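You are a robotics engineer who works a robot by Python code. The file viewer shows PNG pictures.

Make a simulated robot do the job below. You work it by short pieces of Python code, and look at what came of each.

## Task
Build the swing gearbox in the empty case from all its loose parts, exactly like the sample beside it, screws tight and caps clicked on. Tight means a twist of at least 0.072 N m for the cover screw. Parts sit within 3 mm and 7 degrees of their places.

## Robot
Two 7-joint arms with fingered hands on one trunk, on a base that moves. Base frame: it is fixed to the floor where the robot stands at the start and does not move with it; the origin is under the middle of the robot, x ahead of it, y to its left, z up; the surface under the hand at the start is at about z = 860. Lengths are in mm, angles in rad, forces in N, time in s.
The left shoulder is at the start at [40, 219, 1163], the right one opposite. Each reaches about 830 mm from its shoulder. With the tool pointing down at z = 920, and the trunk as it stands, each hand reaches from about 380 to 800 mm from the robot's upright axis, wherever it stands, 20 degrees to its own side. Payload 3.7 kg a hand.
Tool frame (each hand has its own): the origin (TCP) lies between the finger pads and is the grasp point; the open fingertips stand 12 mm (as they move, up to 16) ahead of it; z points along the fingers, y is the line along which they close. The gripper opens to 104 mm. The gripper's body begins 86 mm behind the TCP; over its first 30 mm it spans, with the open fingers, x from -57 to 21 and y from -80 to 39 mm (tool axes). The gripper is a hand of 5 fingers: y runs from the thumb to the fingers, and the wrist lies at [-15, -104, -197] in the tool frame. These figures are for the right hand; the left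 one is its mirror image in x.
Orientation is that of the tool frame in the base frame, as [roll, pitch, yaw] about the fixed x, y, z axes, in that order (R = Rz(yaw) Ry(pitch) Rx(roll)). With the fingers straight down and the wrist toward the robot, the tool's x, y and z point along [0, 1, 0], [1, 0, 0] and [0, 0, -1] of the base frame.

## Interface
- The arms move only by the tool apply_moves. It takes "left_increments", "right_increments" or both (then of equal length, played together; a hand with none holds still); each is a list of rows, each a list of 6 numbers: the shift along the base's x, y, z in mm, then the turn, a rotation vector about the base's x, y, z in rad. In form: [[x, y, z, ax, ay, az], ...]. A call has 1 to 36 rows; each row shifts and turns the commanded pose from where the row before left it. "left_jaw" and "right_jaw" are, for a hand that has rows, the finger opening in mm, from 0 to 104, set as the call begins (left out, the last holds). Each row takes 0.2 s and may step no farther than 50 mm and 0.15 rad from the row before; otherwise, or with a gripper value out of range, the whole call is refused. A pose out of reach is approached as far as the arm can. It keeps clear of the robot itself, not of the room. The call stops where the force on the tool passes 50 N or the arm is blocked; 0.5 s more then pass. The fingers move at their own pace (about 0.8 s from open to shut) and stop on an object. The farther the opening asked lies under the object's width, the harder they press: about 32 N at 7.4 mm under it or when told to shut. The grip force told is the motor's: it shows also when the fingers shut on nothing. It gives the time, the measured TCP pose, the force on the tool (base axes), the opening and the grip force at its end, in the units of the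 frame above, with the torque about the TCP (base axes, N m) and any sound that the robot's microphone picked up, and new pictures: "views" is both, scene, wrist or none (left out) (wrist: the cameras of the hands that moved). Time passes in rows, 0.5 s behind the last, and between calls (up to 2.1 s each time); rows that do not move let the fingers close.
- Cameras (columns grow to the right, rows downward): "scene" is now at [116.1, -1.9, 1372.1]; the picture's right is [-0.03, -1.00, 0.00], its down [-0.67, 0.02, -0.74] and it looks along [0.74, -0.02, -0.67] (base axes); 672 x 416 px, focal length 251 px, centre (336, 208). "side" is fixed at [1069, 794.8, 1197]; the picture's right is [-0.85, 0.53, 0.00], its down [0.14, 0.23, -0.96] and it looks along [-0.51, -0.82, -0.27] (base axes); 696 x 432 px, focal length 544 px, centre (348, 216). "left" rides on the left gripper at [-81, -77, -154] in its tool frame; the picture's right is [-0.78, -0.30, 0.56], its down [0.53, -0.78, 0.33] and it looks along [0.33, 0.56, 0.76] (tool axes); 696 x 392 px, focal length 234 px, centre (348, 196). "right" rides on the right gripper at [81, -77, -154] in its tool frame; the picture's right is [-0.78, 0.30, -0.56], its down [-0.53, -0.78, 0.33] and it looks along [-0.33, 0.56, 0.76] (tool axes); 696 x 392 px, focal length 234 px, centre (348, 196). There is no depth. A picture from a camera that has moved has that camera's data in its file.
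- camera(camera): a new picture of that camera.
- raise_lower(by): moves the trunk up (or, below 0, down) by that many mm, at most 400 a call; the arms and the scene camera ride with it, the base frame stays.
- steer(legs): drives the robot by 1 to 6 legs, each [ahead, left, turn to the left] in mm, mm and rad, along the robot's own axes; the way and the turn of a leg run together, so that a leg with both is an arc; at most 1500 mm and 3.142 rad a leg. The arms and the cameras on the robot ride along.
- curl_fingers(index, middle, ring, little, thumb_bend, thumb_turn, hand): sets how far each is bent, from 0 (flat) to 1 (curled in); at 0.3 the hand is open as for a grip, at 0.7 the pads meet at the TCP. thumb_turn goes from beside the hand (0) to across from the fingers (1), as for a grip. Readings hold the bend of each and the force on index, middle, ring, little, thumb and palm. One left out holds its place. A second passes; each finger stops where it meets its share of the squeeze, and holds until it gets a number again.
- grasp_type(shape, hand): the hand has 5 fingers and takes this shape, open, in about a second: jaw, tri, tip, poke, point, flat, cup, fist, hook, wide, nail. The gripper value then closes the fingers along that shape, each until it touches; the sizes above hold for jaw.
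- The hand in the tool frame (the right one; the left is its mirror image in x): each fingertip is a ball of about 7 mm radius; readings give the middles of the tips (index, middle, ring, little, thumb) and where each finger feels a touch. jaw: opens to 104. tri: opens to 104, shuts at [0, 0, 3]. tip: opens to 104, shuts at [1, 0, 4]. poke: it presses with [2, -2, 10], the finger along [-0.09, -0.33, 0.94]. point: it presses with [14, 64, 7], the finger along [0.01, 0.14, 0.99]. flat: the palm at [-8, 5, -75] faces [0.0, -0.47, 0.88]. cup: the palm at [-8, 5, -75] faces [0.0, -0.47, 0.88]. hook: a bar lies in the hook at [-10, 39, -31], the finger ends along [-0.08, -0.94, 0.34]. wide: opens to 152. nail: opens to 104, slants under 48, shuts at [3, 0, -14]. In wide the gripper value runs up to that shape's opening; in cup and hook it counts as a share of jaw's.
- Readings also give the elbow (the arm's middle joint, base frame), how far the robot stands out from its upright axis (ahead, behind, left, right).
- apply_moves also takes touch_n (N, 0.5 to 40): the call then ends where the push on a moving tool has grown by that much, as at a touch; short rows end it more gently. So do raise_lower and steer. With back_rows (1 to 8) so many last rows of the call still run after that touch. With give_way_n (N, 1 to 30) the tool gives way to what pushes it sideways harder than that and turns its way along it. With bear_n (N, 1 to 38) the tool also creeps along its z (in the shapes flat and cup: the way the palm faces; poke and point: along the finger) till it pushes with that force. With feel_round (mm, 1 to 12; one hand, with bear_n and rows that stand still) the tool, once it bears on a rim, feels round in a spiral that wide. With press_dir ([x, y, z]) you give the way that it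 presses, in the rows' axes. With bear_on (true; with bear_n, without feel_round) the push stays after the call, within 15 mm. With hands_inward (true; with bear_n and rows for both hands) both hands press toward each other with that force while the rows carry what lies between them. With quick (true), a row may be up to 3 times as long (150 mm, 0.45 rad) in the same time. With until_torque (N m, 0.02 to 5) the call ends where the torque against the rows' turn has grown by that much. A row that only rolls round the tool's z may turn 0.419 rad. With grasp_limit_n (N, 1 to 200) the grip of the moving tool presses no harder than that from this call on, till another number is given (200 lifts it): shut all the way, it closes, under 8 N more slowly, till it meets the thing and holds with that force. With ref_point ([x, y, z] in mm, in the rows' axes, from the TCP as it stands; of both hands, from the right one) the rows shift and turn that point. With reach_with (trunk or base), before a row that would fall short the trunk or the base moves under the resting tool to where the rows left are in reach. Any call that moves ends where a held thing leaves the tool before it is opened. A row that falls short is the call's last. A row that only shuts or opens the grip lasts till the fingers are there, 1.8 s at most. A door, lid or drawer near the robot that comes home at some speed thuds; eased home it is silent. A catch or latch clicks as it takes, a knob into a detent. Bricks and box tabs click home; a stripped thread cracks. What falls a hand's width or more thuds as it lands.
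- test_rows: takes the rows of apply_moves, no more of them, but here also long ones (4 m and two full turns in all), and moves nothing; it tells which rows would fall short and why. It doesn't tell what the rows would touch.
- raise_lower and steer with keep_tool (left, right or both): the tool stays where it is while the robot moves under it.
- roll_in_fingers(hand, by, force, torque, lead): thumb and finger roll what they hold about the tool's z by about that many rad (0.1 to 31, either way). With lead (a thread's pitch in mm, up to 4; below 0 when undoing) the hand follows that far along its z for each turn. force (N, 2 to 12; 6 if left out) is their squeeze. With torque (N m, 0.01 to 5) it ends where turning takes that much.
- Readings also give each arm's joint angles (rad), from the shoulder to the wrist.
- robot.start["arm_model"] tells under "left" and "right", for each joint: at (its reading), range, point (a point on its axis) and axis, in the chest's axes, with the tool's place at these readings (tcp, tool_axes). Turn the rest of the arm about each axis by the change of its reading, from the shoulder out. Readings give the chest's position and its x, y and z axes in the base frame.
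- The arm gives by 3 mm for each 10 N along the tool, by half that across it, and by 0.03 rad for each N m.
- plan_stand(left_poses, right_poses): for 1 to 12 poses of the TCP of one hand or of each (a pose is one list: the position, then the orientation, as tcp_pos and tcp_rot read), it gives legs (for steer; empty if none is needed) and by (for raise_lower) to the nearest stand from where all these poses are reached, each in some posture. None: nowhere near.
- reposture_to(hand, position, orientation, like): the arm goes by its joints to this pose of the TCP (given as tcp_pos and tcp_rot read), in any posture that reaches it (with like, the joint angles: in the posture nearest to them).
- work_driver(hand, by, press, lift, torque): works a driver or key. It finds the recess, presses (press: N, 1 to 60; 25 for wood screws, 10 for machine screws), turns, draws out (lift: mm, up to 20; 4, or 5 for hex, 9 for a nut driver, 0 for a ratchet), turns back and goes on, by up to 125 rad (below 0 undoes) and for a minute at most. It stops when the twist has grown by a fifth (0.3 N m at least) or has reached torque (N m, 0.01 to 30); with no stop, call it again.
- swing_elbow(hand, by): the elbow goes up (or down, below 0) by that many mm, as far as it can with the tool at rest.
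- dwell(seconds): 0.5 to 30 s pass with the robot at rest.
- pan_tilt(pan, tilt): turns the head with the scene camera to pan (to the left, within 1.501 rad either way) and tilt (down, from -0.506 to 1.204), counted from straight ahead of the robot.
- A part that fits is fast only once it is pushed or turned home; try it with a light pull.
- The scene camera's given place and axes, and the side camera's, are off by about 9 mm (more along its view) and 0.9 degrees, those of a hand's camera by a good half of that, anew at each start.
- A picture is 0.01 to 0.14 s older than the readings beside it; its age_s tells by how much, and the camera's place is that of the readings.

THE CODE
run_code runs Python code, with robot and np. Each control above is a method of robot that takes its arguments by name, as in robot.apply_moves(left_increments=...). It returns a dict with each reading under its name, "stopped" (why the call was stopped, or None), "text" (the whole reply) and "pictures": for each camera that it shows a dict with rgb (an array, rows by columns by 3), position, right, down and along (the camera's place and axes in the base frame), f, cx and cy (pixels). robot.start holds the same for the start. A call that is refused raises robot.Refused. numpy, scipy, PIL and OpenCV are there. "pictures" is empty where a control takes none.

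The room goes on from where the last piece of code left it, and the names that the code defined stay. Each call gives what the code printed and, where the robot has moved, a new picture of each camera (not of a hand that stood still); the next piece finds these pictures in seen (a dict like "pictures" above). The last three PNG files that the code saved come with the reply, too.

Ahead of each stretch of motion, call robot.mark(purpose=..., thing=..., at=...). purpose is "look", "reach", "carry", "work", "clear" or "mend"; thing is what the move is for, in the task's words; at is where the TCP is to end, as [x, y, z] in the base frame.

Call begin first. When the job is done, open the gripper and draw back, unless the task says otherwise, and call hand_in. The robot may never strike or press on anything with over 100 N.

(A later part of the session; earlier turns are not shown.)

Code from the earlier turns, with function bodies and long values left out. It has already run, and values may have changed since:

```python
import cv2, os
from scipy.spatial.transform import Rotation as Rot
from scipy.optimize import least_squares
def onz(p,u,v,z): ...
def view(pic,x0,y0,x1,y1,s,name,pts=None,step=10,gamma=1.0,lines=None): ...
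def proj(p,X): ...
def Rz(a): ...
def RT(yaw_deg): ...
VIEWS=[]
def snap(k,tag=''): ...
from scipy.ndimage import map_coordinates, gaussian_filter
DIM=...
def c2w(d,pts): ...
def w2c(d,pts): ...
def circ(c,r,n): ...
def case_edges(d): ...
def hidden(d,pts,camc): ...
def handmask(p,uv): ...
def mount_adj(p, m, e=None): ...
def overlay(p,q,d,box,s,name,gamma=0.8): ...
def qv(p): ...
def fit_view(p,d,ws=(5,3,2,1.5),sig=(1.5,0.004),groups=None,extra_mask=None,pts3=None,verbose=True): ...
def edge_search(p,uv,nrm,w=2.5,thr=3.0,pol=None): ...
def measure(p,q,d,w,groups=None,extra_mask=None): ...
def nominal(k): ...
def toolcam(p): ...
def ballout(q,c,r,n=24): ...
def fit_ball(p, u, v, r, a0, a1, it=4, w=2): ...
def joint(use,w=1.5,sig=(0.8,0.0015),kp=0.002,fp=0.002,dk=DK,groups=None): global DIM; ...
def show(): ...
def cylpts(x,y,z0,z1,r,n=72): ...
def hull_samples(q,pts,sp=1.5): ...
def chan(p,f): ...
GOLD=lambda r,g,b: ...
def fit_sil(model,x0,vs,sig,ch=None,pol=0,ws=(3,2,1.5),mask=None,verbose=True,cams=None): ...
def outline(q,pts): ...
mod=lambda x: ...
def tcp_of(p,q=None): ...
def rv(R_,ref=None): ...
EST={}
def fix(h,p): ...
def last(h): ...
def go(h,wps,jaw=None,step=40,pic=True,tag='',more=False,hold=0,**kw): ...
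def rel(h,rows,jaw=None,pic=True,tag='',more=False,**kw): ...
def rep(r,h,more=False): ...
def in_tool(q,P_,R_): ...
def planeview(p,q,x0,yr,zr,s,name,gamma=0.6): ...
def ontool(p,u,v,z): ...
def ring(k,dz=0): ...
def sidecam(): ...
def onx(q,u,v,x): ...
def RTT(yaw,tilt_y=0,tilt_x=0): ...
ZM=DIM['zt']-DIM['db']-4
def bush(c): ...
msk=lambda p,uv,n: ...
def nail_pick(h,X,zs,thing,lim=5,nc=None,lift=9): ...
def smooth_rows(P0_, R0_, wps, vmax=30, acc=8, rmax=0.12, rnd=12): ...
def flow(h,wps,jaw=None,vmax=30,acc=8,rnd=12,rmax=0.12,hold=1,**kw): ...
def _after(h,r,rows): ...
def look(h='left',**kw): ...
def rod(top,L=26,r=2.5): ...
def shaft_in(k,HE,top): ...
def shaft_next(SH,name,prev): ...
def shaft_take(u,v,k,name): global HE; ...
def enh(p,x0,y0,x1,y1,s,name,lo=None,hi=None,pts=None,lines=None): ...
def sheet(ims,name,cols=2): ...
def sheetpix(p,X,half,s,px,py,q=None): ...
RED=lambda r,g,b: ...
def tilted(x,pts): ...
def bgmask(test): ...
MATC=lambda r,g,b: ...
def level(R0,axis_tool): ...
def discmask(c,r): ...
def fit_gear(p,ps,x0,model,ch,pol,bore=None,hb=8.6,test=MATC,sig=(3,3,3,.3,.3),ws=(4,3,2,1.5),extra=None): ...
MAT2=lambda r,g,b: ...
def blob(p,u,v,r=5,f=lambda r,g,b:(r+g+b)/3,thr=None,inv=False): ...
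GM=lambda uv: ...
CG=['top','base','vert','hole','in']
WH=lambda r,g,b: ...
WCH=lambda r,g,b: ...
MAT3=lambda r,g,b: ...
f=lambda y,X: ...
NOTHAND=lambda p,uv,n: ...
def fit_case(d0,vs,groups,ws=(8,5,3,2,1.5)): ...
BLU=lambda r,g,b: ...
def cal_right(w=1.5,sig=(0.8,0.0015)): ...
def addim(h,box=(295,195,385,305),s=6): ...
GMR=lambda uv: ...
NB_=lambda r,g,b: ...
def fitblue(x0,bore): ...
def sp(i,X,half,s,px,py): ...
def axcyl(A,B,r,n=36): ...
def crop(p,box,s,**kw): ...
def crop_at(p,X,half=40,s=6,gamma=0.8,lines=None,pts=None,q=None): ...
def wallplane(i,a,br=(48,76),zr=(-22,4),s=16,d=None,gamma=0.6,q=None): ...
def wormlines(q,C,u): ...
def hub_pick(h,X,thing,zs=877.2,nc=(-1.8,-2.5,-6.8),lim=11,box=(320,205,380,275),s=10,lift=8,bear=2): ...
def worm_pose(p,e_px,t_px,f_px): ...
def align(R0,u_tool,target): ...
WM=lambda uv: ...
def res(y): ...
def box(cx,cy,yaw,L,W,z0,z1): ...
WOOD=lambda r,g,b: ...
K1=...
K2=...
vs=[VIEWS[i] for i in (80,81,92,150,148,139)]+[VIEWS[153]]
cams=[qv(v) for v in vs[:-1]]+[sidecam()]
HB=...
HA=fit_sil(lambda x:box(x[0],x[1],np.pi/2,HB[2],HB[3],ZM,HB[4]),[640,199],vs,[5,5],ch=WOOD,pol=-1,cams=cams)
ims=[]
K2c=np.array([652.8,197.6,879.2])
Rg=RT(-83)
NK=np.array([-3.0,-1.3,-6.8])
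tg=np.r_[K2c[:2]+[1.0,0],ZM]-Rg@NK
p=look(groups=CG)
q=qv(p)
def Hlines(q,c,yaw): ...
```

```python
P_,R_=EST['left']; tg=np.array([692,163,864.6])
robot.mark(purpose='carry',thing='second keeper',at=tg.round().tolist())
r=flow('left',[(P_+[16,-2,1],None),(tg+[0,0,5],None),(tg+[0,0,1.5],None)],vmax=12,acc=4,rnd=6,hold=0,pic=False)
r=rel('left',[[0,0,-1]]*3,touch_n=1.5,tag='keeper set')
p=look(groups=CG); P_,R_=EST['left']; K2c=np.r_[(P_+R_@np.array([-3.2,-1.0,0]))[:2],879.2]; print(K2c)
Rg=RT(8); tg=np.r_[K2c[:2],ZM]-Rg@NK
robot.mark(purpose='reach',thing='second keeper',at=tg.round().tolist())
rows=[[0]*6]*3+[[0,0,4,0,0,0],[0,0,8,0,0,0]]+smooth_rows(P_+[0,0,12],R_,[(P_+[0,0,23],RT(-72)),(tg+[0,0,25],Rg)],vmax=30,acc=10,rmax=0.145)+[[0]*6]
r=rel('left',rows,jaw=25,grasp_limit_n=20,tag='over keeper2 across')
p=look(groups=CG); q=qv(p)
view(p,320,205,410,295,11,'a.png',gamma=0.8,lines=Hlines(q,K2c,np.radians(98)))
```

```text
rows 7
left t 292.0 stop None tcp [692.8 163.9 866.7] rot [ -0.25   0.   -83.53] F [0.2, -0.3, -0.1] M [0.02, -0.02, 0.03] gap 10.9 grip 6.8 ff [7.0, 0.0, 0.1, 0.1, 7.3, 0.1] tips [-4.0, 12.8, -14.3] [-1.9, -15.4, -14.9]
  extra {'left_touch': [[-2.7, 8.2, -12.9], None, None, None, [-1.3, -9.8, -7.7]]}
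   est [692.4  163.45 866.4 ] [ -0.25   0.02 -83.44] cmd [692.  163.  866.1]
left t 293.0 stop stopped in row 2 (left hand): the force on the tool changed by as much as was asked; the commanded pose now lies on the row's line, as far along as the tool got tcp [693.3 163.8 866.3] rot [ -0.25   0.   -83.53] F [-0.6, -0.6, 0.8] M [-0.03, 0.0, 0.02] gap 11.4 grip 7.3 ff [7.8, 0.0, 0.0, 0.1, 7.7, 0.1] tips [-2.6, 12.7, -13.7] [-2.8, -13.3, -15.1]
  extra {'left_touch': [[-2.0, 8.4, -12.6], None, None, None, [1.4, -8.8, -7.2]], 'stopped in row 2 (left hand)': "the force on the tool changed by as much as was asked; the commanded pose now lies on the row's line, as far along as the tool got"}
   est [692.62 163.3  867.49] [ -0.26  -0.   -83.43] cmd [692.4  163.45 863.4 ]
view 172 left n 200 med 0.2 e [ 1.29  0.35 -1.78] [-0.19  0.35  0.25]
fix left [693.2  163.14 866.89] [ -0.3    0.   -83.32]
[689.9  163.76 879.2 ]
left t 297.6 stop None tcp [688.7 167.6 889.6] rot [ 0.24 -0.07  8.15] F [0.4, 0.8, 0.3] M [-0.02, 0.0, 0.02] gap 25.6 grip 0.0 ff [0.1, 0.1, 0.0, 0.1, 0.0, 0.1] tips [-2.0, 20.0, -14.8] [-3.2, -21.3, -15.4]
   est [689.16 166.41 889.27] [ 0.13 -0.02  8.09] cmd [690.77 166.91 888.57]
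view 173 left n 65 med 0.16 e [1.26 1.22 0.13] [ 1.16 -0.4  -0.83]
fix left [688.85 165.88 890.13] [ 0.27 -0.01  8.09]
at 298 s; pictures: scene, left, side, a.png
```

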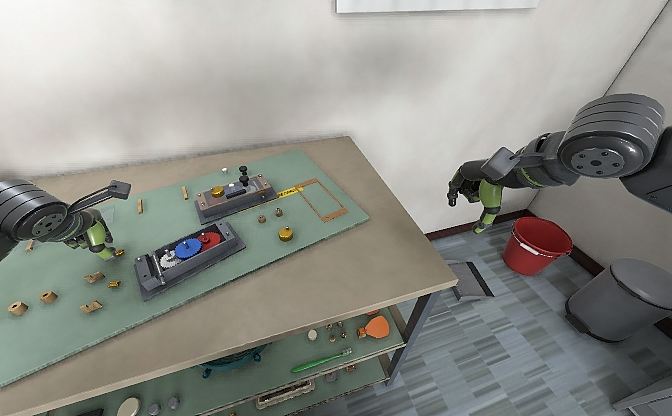

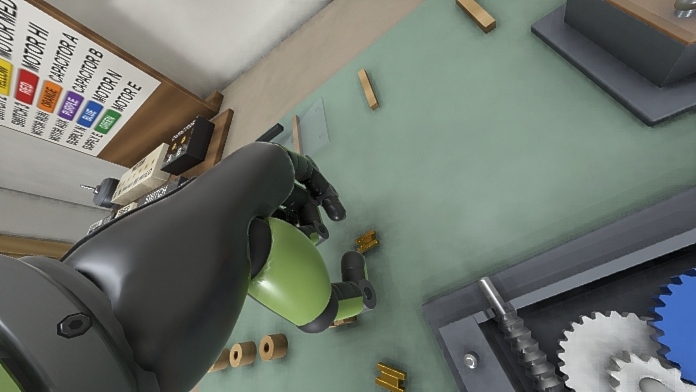

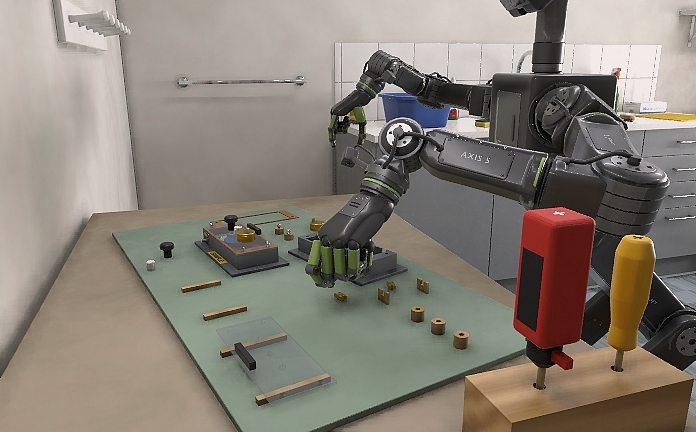

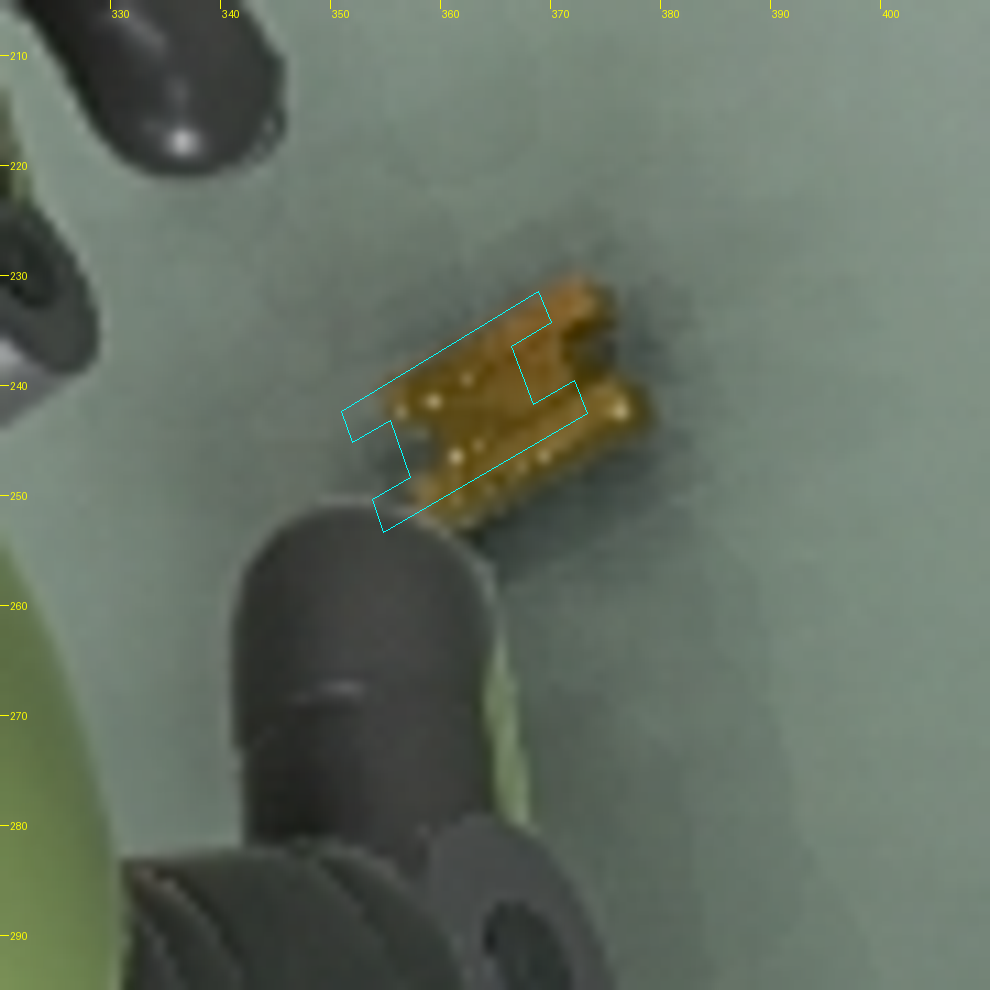

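```python
p=last('left'); K2c=onz(qv(p),365.7,241.3,879.2); print(K2c)
hub_pick('left',K2c,'second keeper',zs=ZM+0.3,nc=(-3.2,-1.5,-6.8),lim=8,box=(315,205,380,270),s=9,lift=8)
```

```text
[689.58 160.28 879.2 ]
[689.58 160.28 879.2 ] [  1.76  -2.19 -26.25]
left t 298.6 stop None tcp [690.7 164.6 864.1] rot [0.23 0.04 7.98] F [-0.1, -0.5, -0.1] M [-0.01, 0.01, 0.01] gap 25.6 grip 0.1 ff [0.0, 0.0, 0.0, 0.1, 0.0, 0.0] tips [-2.0, 20.0, -14.8] [-3.2, -21.3, -15.4]
   est [690.32 163.73 864.29] [0.25 0.03 8.04] cmd [690.61 163.69 864.39]
left t 301.9 stop None tcp [690.9 165.9 862.3] rot [0.23 0.04 7.98] F [-0.6, 0.4, 2.3] M [-0.06, -0.02, -0.02] gap 5.9 grip 8.1 ff [7.0, 0.0, 0.0, 0.0, 7.4, 0.1] tips [-4.6, 7.6, -13.8] [-3.1, -11.5, -16.3]
  extra {'left_mean force': [0.64, 0.25, 2.45], 'left_touch': [[-3.9, 4.1, -14.6], None, None, None, [-2.6, -6.8, -15.0]], 'right_mean force': [-0.35, -0.08, 0.18]}
   est [690.25 164.15 863.4 ] [0.25 0.05 8.  ] cmd [690.32 163.73 864.29]
left t 302.7 stop None tcp [690.1 165.1 869.7] rot [ 0.24 -0.08  7.98] F [-0.5, 0.9, 0.9] M [-0.01, -0.02, 0.02] gap 5.4 grip 8.3 ff [6.7, 0.0, 0.0, 0.1, 6.4, 0.1] tips [-4.6, 7.6, -13.8] [-3.1, -11.5, -16.3]
  extra {'left_touch': [[-2.7, 3.4, -14.4], None, None, None, [-3.2, -7.2, -14.3]]}
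   est [689.99 164.62 870.43] [0.24 0.02 7.95] cmd [690.25 164.15 871.4 ]
at 303 s; pictures: scene, left, side, a.png
```

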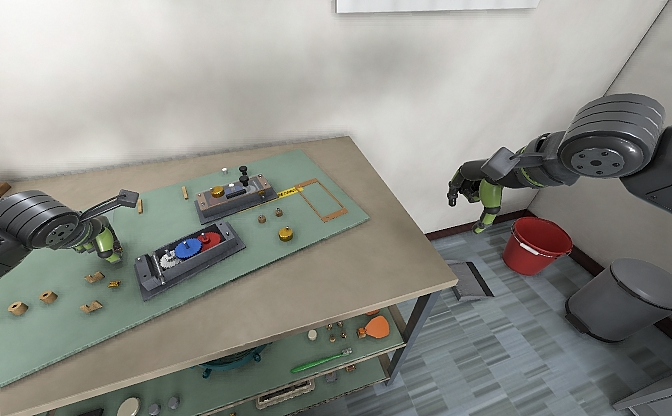

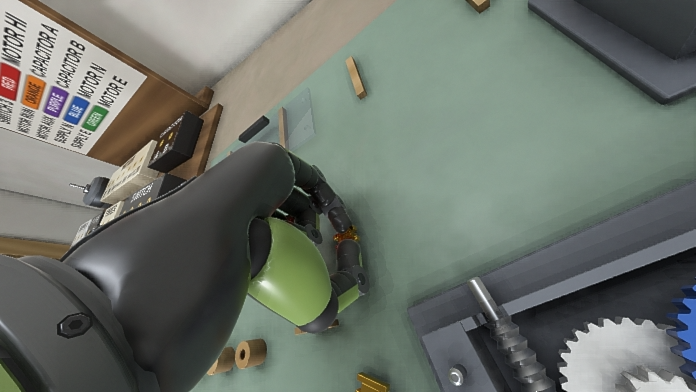

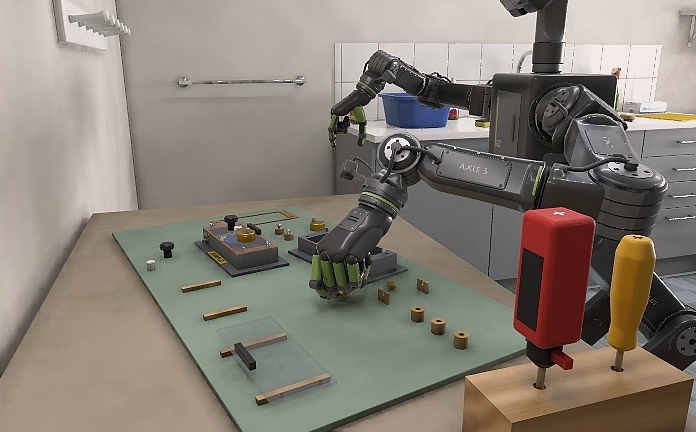

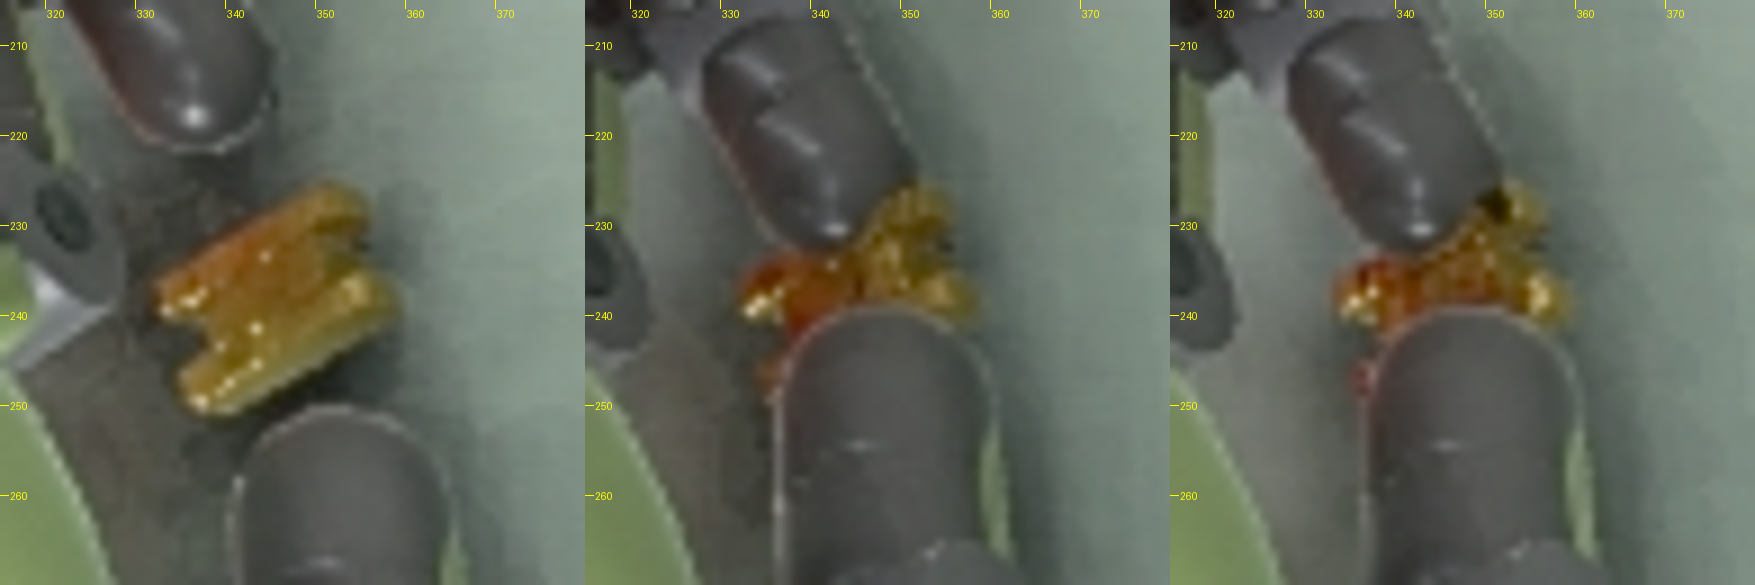

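```python
from scipy.optimize import minimize
def keeper_parts(L=18,W=9.8,hf=5,lw=11,g=4.6,H=9):
    f=(W-g)/2
    return [box(0,s*(g+f)/2,0,L,f,-hf,0) for s in(1,-1)]+[box(0,0,0,lw,g,-H,0)]
def render(q,parts,bx,ss=8,sg=0.6):
    x0,y0,x1,y1=bx; M=np.zeros(((y1-y0)*ss,(x1-x0)*ss),np.uint8)
    for P in parts:
        uv=(proj(q,P)-[x0,y0])*ss-0.5; h=cv2.convexHull(np.round(uv*16).astype(np.int32)); cv2.fillConvexPoly(M,h,255,cv2.LINE_AA,4)
    return gaussian_filter(cv2.resize(M.astype(np.float32)/255,(x1-x0,y1-y0),interpolation=cv2.INTER_AREA),sg)
def goldmap(p,bx,excl=None):
    x0,y0,x1,y1=bx; im=np.asarray(p['rgb'],float)[y0:y1,x0:x1]; r,g,b=im[...,0],im[...,1],im[...,2]
    s=(r-b)/(r+b+20); lo=np.percentile(s,30); hi=np.percentile(s,93); G=np.clip((s-lo-0.03)/(0.75*(hi-lo)),0,1); Wt=np.ones_like(G)
    if excl is not None:
        Y,X=np.mgrid[y0:y1,x0:x1]+0.5; Wt[excl(X,Y)]=0
    return G,Wt
def place(parts,y): # y: x,y,z(top),yaw,pitch(about pinch),roll ; in a z-up frame
    Rr=Rot.from_euler('ZYX',y[3:6]).as_matrix(); return [P@Rr.T+y[:3] for P in parts]
def upcam(p):
    # tool camera in a z-up tool frame: (x,-y,-z)
    q=dict(toolcam(p)); S=np.array([1,-1,-1.])
    for k in('position','right','down','along'): q[k]=np.array(q[k])*S
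    return q
def fit_mask(q,G,Wt,bx,fun,y0,sig,noise=0.25):
    y0=np.array(y0,float); sig=np.array(sig,float)
    o=least_squares(lambda z:np.r_[((render(q,fun(y0+z*sig),bx)-G)*Wt).ravel()/noise,z],np.zeros(len(y0)),diff_step=None,jac='3-point',x_scale=1,max_nfev=40,method='trf') if False else None
    z=np.zeros(len(y0)); f=lambda z:np.r_[((render(q,fun(y0+z*sig),bx)-G)*Wt).ravel()/noise,z]
    for it in range(12):
        r0=f(z); J=np.stack([(f(z+0.15*e)-f(z-0.15*e))/0.3 for e in np.eye(len(z))],1); dz=-np.linalg.lstsq(J,r0,rcond=None)[0]; z=z+np.clip(dz,-1,1)*0.8
    return y0+z*sig,np.sqrt(np.mean(f(z)[:-len(z)]**2))*noise
pd_,ps_,pl_=VIEWS[-3],VIEWS[-2],VIEWS[-1]; print(pd_['tag'],pl_['tag'])
bx=(326,218,366,257); G,Wt=goldmap(pd_,bx)
yk,e=fit_mask(upcam(pd_),G,Wt,bx,lambda y:place(keeper_parts(L=y[6],W=y[7],hf=y[8]),y),[-3.5,1,15,0,0,0,18,9.8,5],[1.5,1.5,0.3,.1,.01,.01,.7,.5,.5]); print(yk[:3],np.degrees(yk[3:6]),yk[6:],e)
KP=keeper_parts(L=yk[6],W=yk[7],hf=yk[8])
FING=lambda X,Y:(np.hypot(X-348.3,Y-251)<13.3)|((X>335)&(X<362)&(Y>251))|(np.hypot(X-342.3,Y-223.5)<10.5)|((Y<223.5)&(X<351))
out=[]
for pp,z in ((ps_,16),(pl_,15.3)):
    G,Wt=goldmap(pp,bx,FING); y,e=fit_mask(upcam(pp),G,Wt,bx,lambda y:place(KP,y),[-3.5,2,z,0,0,0],[1.5,1,0.7,.1,.06,.06]); print(y[:3],np.degrees(y[3:6]),e)
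    out.append(crop(pp,bx,14,gamma=0.7,lines=[outline(upcam(pp),P) for P in place(KP,y)]))
sheet([crop(pd_,bx,14,gamma=0.7,lines=[outline(upcam(pd_),P) for P in place(KP,yk)])]+out,'a.png',3)
```

```text
nail down nail lift
[-1.93  0.46 15.21] [-2.55 -0.02 -0.34] [17.64 10.51  5.25] 0.09929149478105971
[-2.53  0.97 16.58] [-2.41  0.78  2.47] 0.05523550550065372
[-2.49  1.04 15.31] [-3.26  3.56  1.65] 0.03847477387681912
at 303 s; pictures: a.png
```

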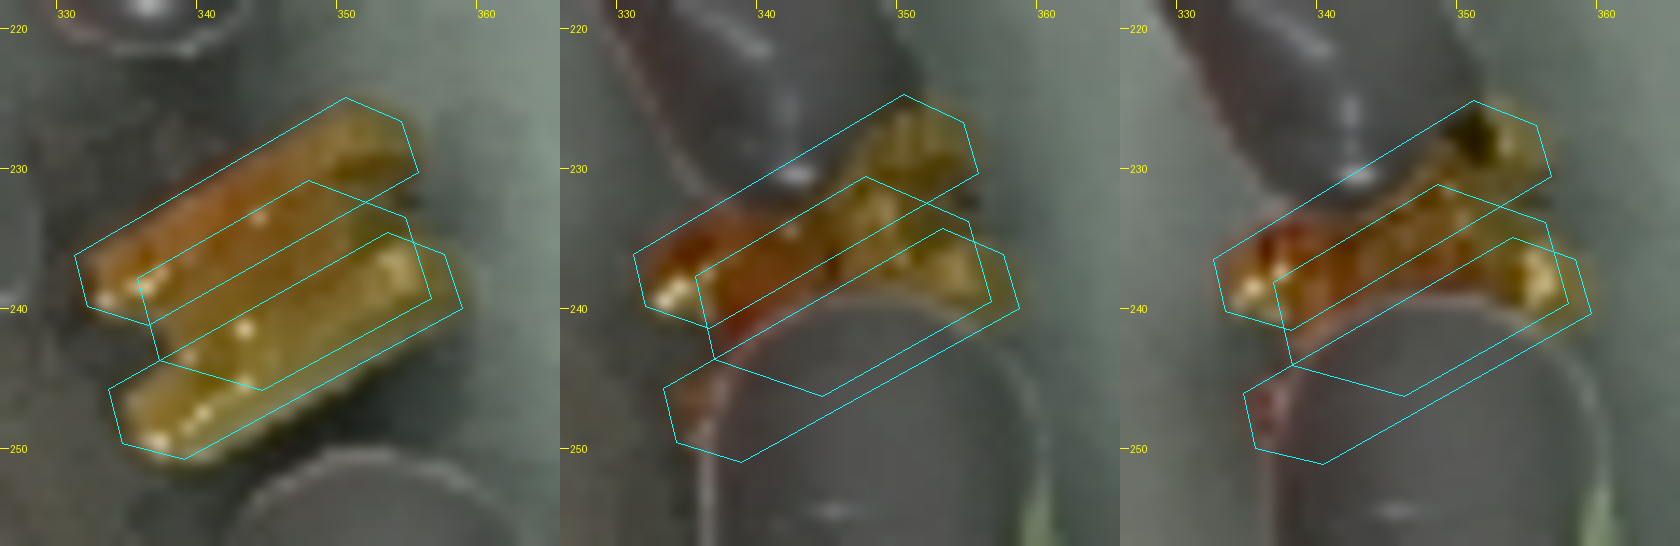

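```python
S3=np.array([1,-1,-1.]); KT=y[:3]*S3; YK=y.copy()
def keeper_target(s,ztop,yk):
    Rk=Rot.from_euler('ZYX',[yk[3],yk[4]*0.6,yk[5]*0.6]).as_matrix(); Rw=Rz(DIM['th']+np.pi/2)
    Rg=Rw@Rk.T@np.diag(S3); X=c2w(DIM,np.array([[35*s,61.1,ztop]]))[0]; return X-Rg@(yk[:3]*S3),Rg
tg,Rg=keeper_target(1,13,YK); print(tg,rv(Rg)); p=look(groups=CG); P_,R_=EST['left']
robot.mark(purpose='carry',thing='second keeper',at=(tg-[0,0,14]).round().tolist())
r=flow('left',[(P_+[-6,-6,38],None),(tg+[0,0,13],Rg),(tg,None)],vmax=16,acc=4,rnd=9,hold=2,tag='keeper over slot')
ps=snap('side'); KM=lambda uv:np.hypot(uv[:,0]-346,uv[:,1]-238)<22
p=look(groups=CG,extra_mask=KM); q=qv(p); P_,R_=EST['left']
def slotlines(q,s):
    L=[]
    for b0,b1 in((40,55.2),(67,72.2)): L.append(proj(q,c2w(DIM,np.array([[33*s,b0,0],[33*s,b1,0],[37*s,b1,0],[37*s,b0,0],[33*s,b0,0]]))))
    return L
def keeper_world(yk): return [(P*S3)@EST['left'][1].T+EST['left'][0] for P in place(KP,yk)]
G,Wt=goldmap(p,bx,FING); y,e=fit_mask(upcam(p),G,Wt,bx,lambda y:place(KP,y),YK,[.5,.4,0.5,.04,.04,.04]); print(y[:3],np.degrees(y[3:6]),e)
print(keeper_target(1,13,y)[0]-P_)
view(p,320,210,385,270,15,'a.png',gamma=0.7,step=5,lines=slotlines(q,1)+[outline(upcam(p),P) for P in place(KP,y)][:2]); view(ps,325,225,385,275,16,'c.png',gamma=0.7,lines=[outline(sidecam(),P) for P in keeper_world(y)][2:])
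```

```text
[627.88  95.66 898.8 ] [ 2.18 -0.9  11.32]
view 176 left n 58 med 0.13 e [ 0.37 -1.32 -0.29] [-0.54 -0.46  0.4 ]
fix left [689.95 163.39 869.55] [0.2  0.05 7.89]
rows 14
left t 305.7 stop None tcp [628.1  97.2 898.9] rot [ 2.31 -1.19 11.5 ] F [-0.4, -0.4, -0.5] M [0.01, -0.01, -0.01] gap 2.7 grip 7.8 ff [9.2, 0.0, 0.0, 0.0, 8.6, 0.0] tips [-4.1, 6.1, -14.7] [-4.8, -12.4, -13.6]
  extra {'left_mean force': [0.32, 0.27, 0.43], 'left_touch': [[-2.8, 0.7, -10.3], None, None, None, [-2.8, -7.1, -6.7]], 'right_mean force': [-0.01, 0.09, -0.18]}
   est [627.85  96.43 898.78] [ 2.28 -1.03 11.44] cmd [627.88  95.66 898.8 ]
view 177 left n 183 med 0.16 e [ 0.33 -0.53  0.48] [-0.36 -0.07  0.43]
fix left [627.86  96.12 899.08] [ 2.35 -1.04 11.55]
[-3.42  3.97 12.94] [ 4.62 -1.16 -2.67] 0.0628756337441788
[ 2.72 -0.25  1.83]
at 306 s; pictures: scene, left, side, a.png, c.png
```

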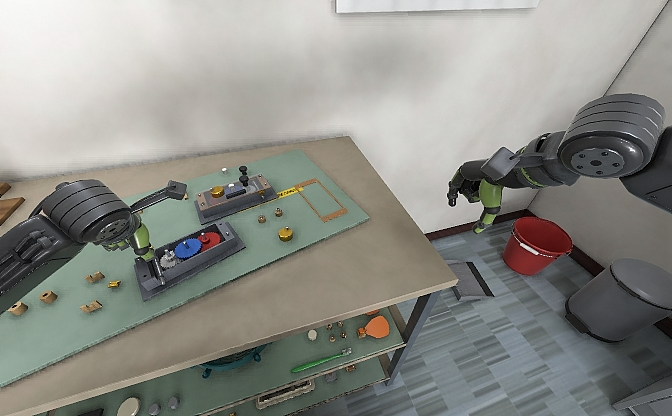

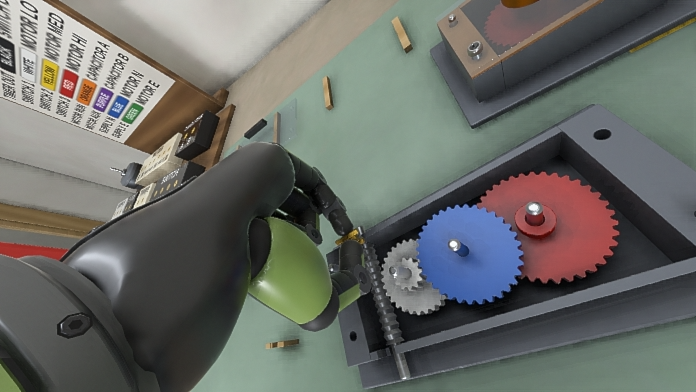

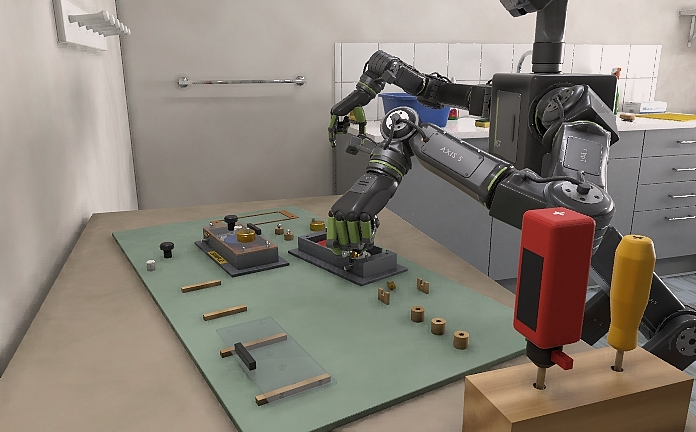

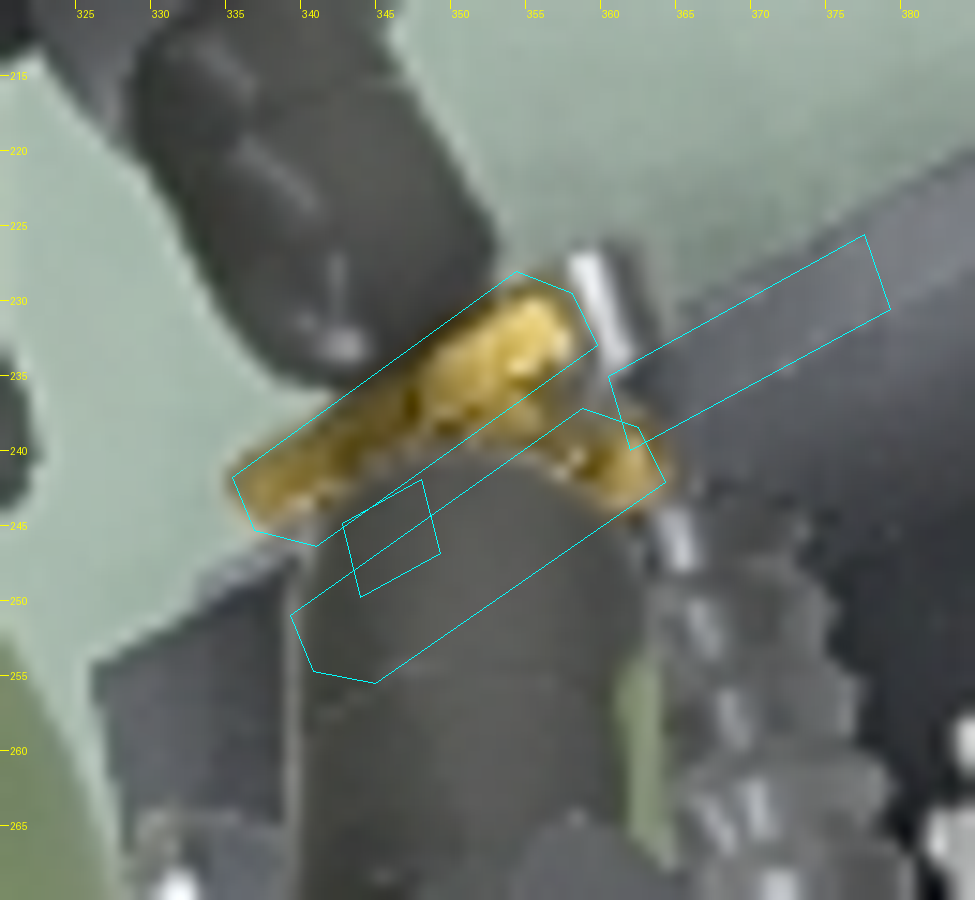

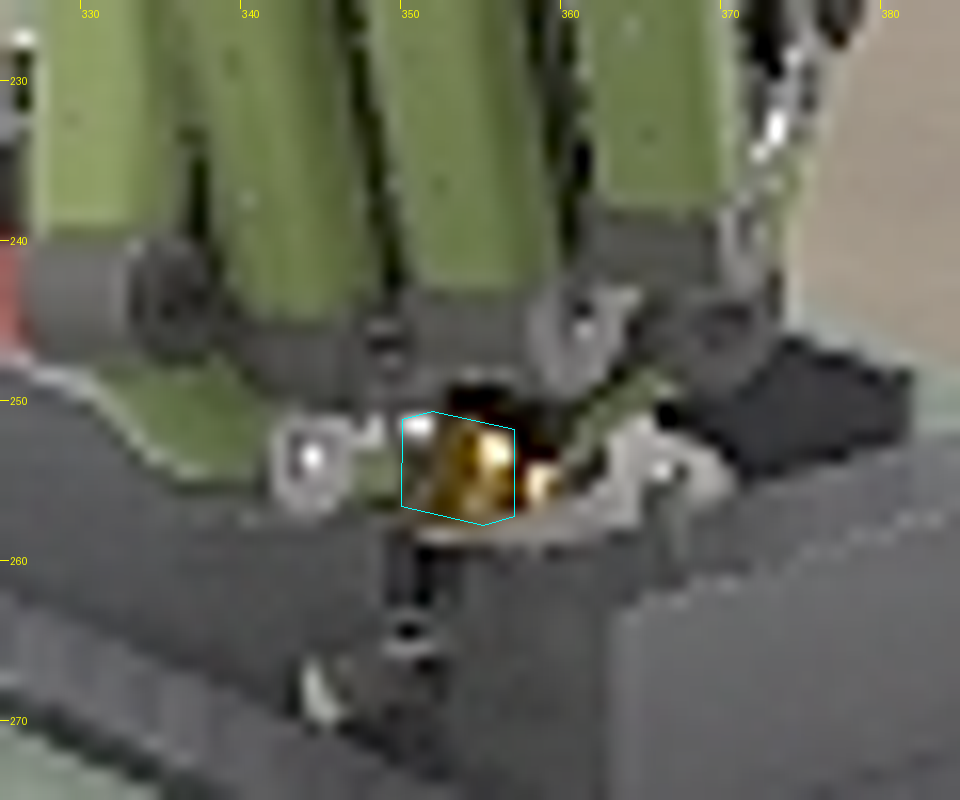

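```python
FING2=lambda X,Y:(np.hypot(X-350.3,Y-252.5)<13.0)|((X>338)&(X<364)&(Y>252))|(np.hypot(X-343,Y-226)<10.3)|((Y<226)&(X<353))
bx2=(330,222,370,258); G,Wt=goldmap(p,bx2,FING2); uc=upcam(p)
res_=[]
for r0 in (0.2,0.5):
    y,e=fit_mask(uc,G,Wt,bx2,lambda y:place(KP,y),[-2.5,3,12,0,0,r0*-1],[1.5,1.5,1.5,.08,.08,.25],noise=0.15); print(y[:3],np.degrees(y[3:6]),e); res_.append(y)
y=res_[1]
def boxedges(q,P):
    uv=proj(q,P); return [uv[[i,j]] for i in range(8) for j in range(i+1,8) if bin(i^j).count('1')==1]
ims=[crop(p,bx2,18,gamma=0.7,step=5),crop(p,bx2,18,gamma=0.7,step=5,lines=sum([boxedges(uc,P) for P in place(KP,y)[:2]],[]))]
sheet(ims,'a.png')
bs=(344,244,366,262); sheet([crop(ps,bs,30,gamma=0.7,step=5),crop(ps,bs,30,gamma=0.7,step=5,lines=sum([boxedges(sidecam(),P) for P in keeper_world(y)],[]))],'b.png')
```

```text
[-3.44  3.78 11.26] [  6.24  -8.92 -15.48] 0.05466817497431299
[-3.36  3.74 11.18] [  6.01  -8.51 -15.72] 0.054859288036566235
at 306 s; pictures: a.png, b.png
```

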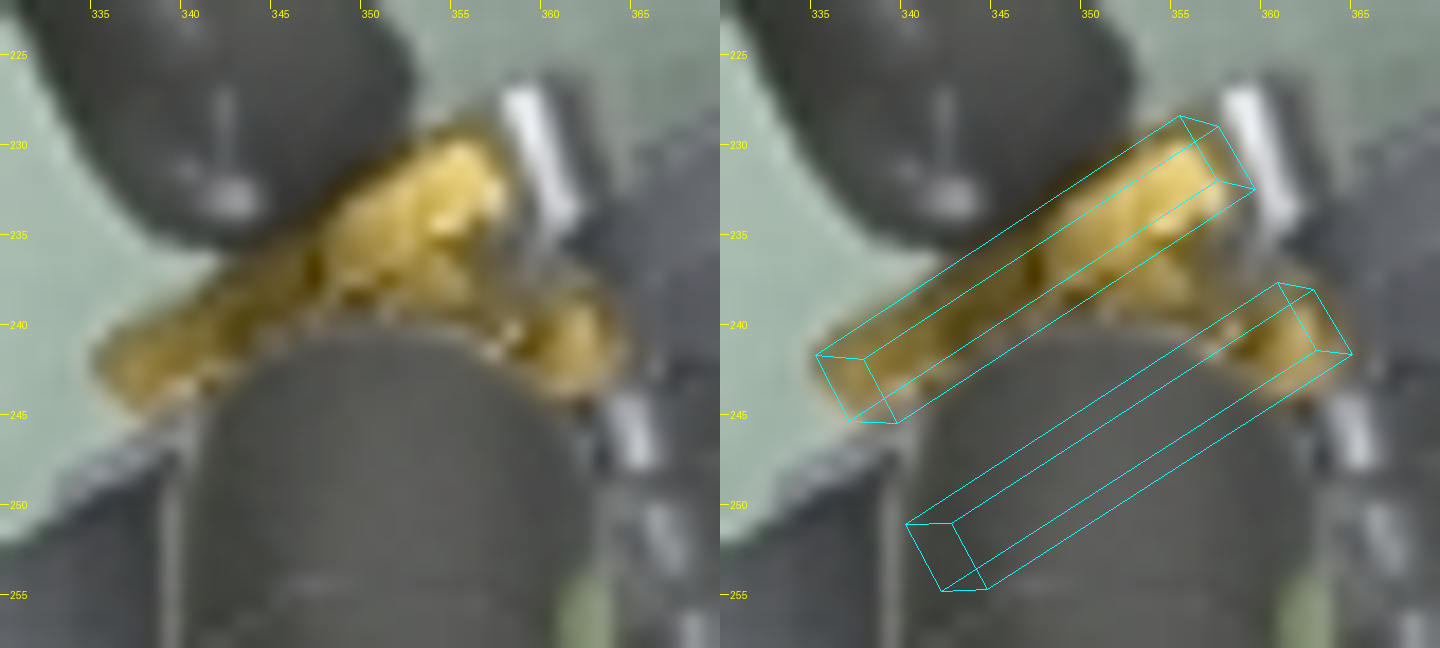

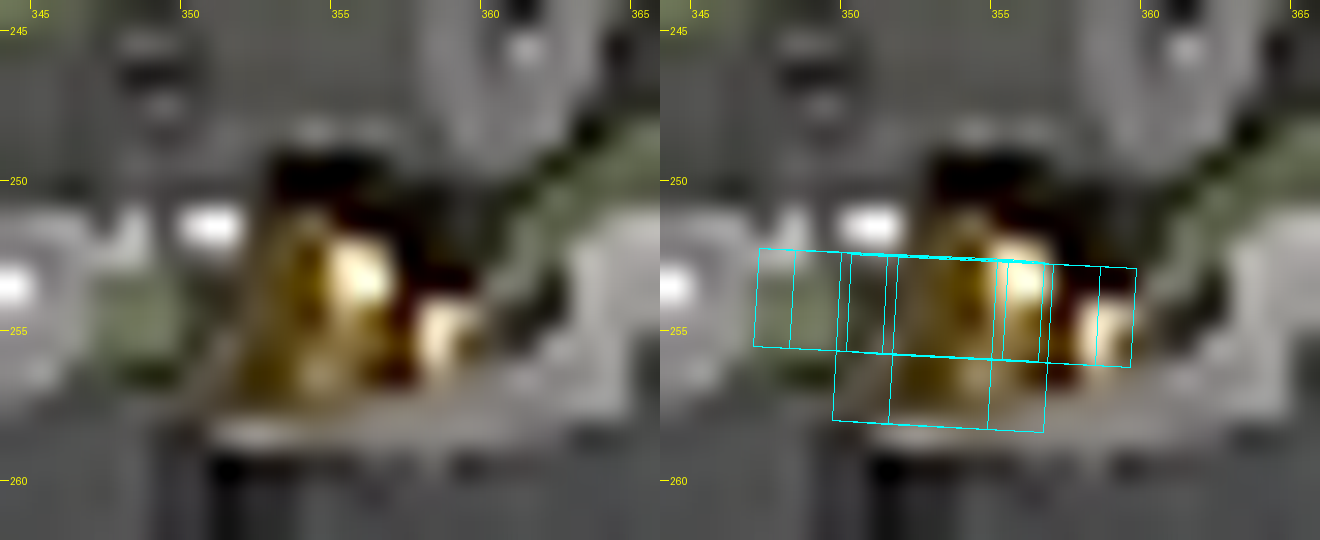

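```python
def fit_mask2(q,G,Wt,bx,fun,y0,sig,extra,noise=0.25):
    y0=np.array(y0,float); sig=np.array(sig,float); z=np.zeros(len(y0))
    f=lambda z:np.r_[((render(q,fun(y0+z*sig),bx)-G)*Wt).ravel()/noise,extra(y0+z*sig),z]
    for it in range(20):
        r0=f(z); J=np.stack([(f(z+0.15*e)-f(z-0.15*e))/0.3 for e in np.eye(len(z))],1); dz=-np.linalg.lstsq(J,r0,rcond=None)[0]; z=z+np.clip(dz,-1,1)*0.6
    C=np.linalg.inv(J.T@J); return y0+z*sig,np.sqrt(np.diag(C))*sig,extra(y0+z*sig)
P_,R_=EST['left']
def kw(y,pts): return (place([np.array(pts,float)],y)[0]*S3)@R_.T+P_
def ex(y): return ((proj(sidecam(),kw(y,[[8.8,-5,0],[8.8,5,0],[8.8,5,-5.2],[5.5,-2.3,-9]]))-[[354,251],[360,253.7],[358.8,256.8],[352.5,257.6]])/[[.5,.5],[.5,.5],[.6,.6],[1,1]]).ravel()
KP2=keeper_parts(L=17.7,W=10.2,hf=5.2)
y,sd,e=fit_mask2(uc,G,Wt,bx2,lambda y:place(KP2,y),[-2.8,3,12,0.05,0,-0.45],[1.2,1.5,1.5,.08,.08,.08],ex,noise=0.3); print(y[:3],np.degrees(y[3:6]),sd[:3],np.degrees(sd[3:]),e.round(1))
KP=KP2
ims=[crop(p,bx2,18,gamma=0.7,step=5),crop(p,bx2,18,gamma=0.7,step=5,lines=sum([boxedges(uc,P) for P in place(KP,y)[:2]],[]))]
sheet(ims,'a.png')
sheet([crop(ps,bs,30,gamma=0.7,step=5),crop(ps,bs,30,gamma=0.7,step=5,lines=sum([boxedges(sidecam(),P) for P in keeper_world(y)],[]))],'b.png')
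print(w2c(DIM,kw(y,[[5.5,2.3,-9],[5.5,-2.3,-9],[-5.5,2.3,-9],[-5.5,-2.3,-9]])))
```

```text
[-3.59  4.2  12.05] [  3.46  -5.51 -19.8 ] [0.2  0.23 0.41] [0.9  1.73 1.63] [ 3.3  2.3 -0.5 -1.6  0.8 -1.1  1.9  0.1]
[[32.28 67.11  1.48]
 [36.56 67.43  3.13]
 [33.63 56.3   0.02]
 [37.91 56.61  1.66]]
at 306 s; pictures: a.png, b.png
```

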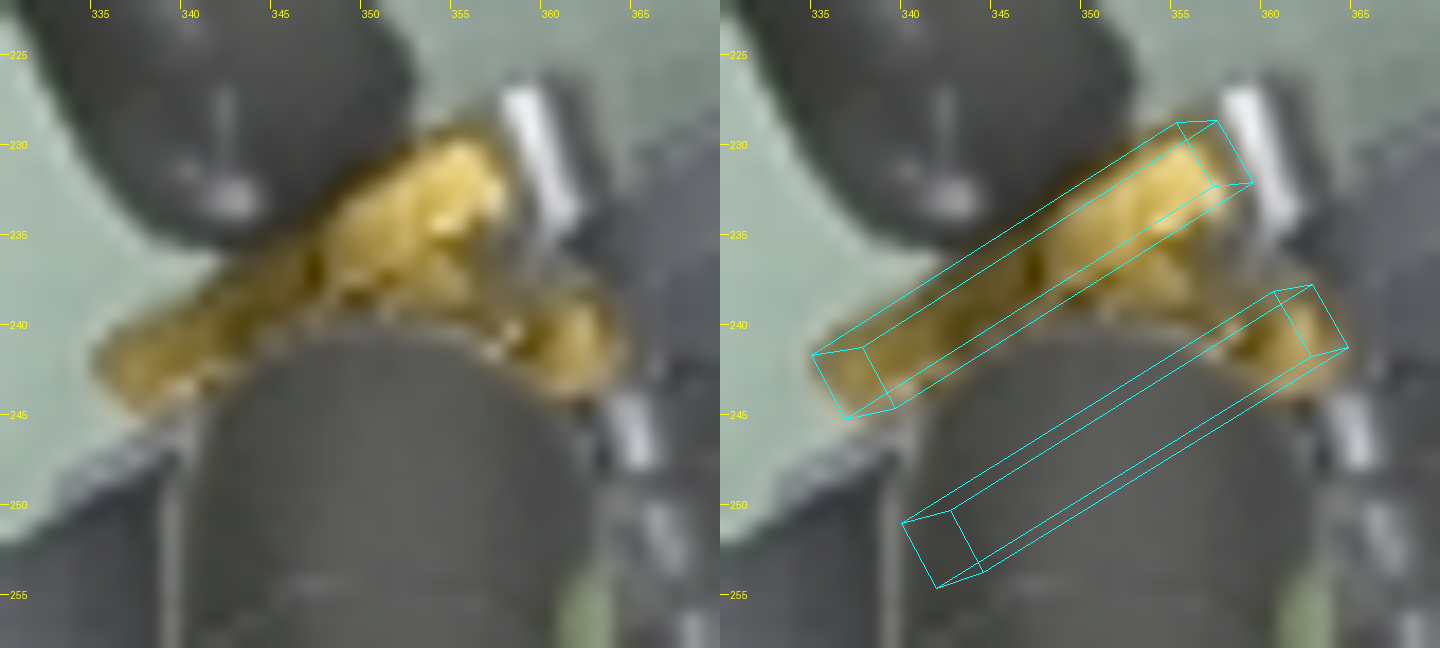

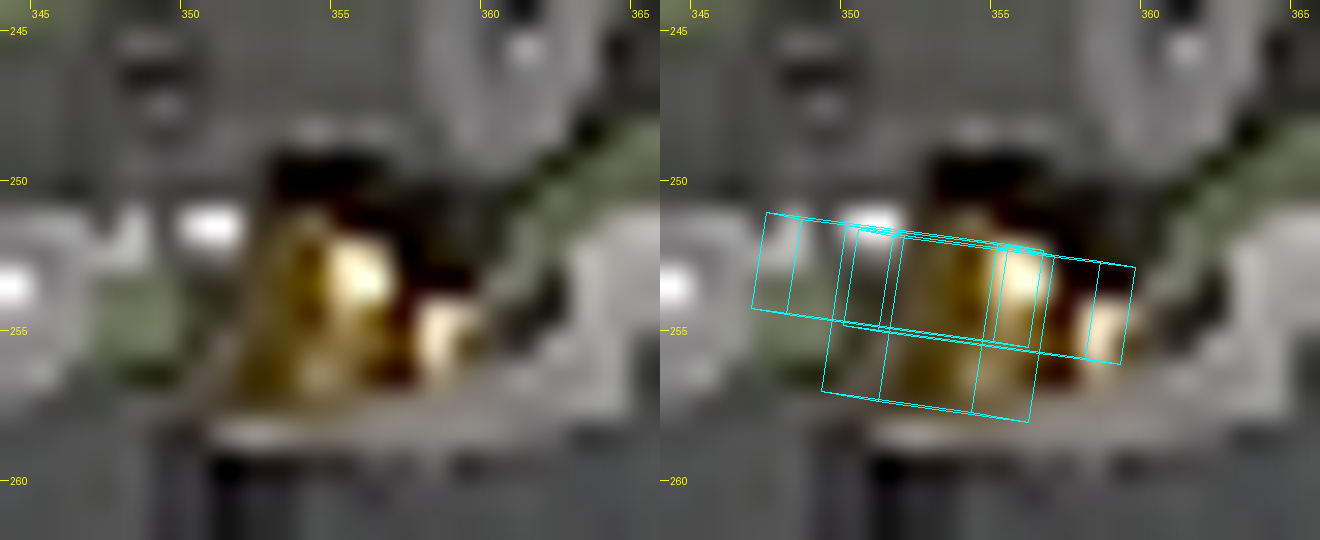

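```python
def keeper_target(s,ztop,yk,da=0,db=0):
    Rk=Rot.from_euler('ZYX',yk[3:6]).as_matrix(); Rw=Rz(DIM['th']+np.pi/2)
    Rg=Rw@Rk.T@np.diag(S3); X=c2w(DIM,np.array([[35*s+da,61.1+db,ztop]]))[0]; return X-Rg@(yk[:3]*S3),Rg
YK=y.copy(); YK[5]=np.radians(-24); tg,Rg=keeper_target(1,12.5,YK); print(tg,rv(Rg),tg-P_)
robot.mark(purpose='mend',thing='second keeper',at=(tg-[0,0,12]).round().tolist())
r=flow('left',[(P_+[0,0,2.5],None),(tg,Rg)],vmax=5,acc=2,rmax=0.07,rnd=1,hold=2,tag='keeper levelled')
ps=snap('side'); p=look(groups=CG,extra_mask=KM); q=qv(p); P_,R_=EST['left']; uc=upcam(p)
print(w2c(DIM,kw(YK,[[0,0,0],[0,0,-9]])))
sheet([crop(p,bx2,18,gamma=0.7,step=5),crop(p,bx2,18,gamma=0.7,step=5,lines=slotlines(q,1)+sum([boxedges(uc,P) for P in place(KP,YK)[:2]],[]))],'a.png')
bs=(340,242,366,266); sheet([crop(ps,bs,25,gamma=0.7,step=5),crop(ps,bs,25,gamma=0.7,step=5,lines=sum([boxedges(sidecam(),P) for P in keeper_world(YK)],[]))],'b.png')
```

```text
[625.88  94.42 900.46] [-7.8  23.33  5.67] [-1.97 -1.7   1.38]
rows 11
left t 308.1 stop None tcp [625.2  97.2 901.3] rot [-7.89 23.4   5.83] F [0.3, -0.1, -0.7] M [0.02, -0.02, -0.01] gap 2.4 grip 7.9 ff [7.3, 0.0, 0.0, 0.1, 9.0, 0.0] tips [-4.5, 6.8, -12.6] [-3.2, -13.4, -14.0]
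  extra {'left_mean force': [-0.14, 0.19, -0.15], 'left_touch': [[-2.9, 2.3, -11.3], None, None, None, [-2.9, -8.8, -6.9]], 'right_mean force': [-0.3, -0.26, -0.28]}
   est [625.86  95.24 901.32] [-7.86 23.37  5.76] cmd [625.88  94.42 900.46]
view 179 left n 223 med 0.2 e [ 0.55  0.29 -1.53] [ 0.35  4.24 -1.08]
fix left [626.38  94.74 901.  ] [-7.86 23.65  5.77]
[[35.61 61.35 13.03]
 [35.56 61.35  4.03]]
at 308 s; pictures: scene, left, side, a.png, b.png
```

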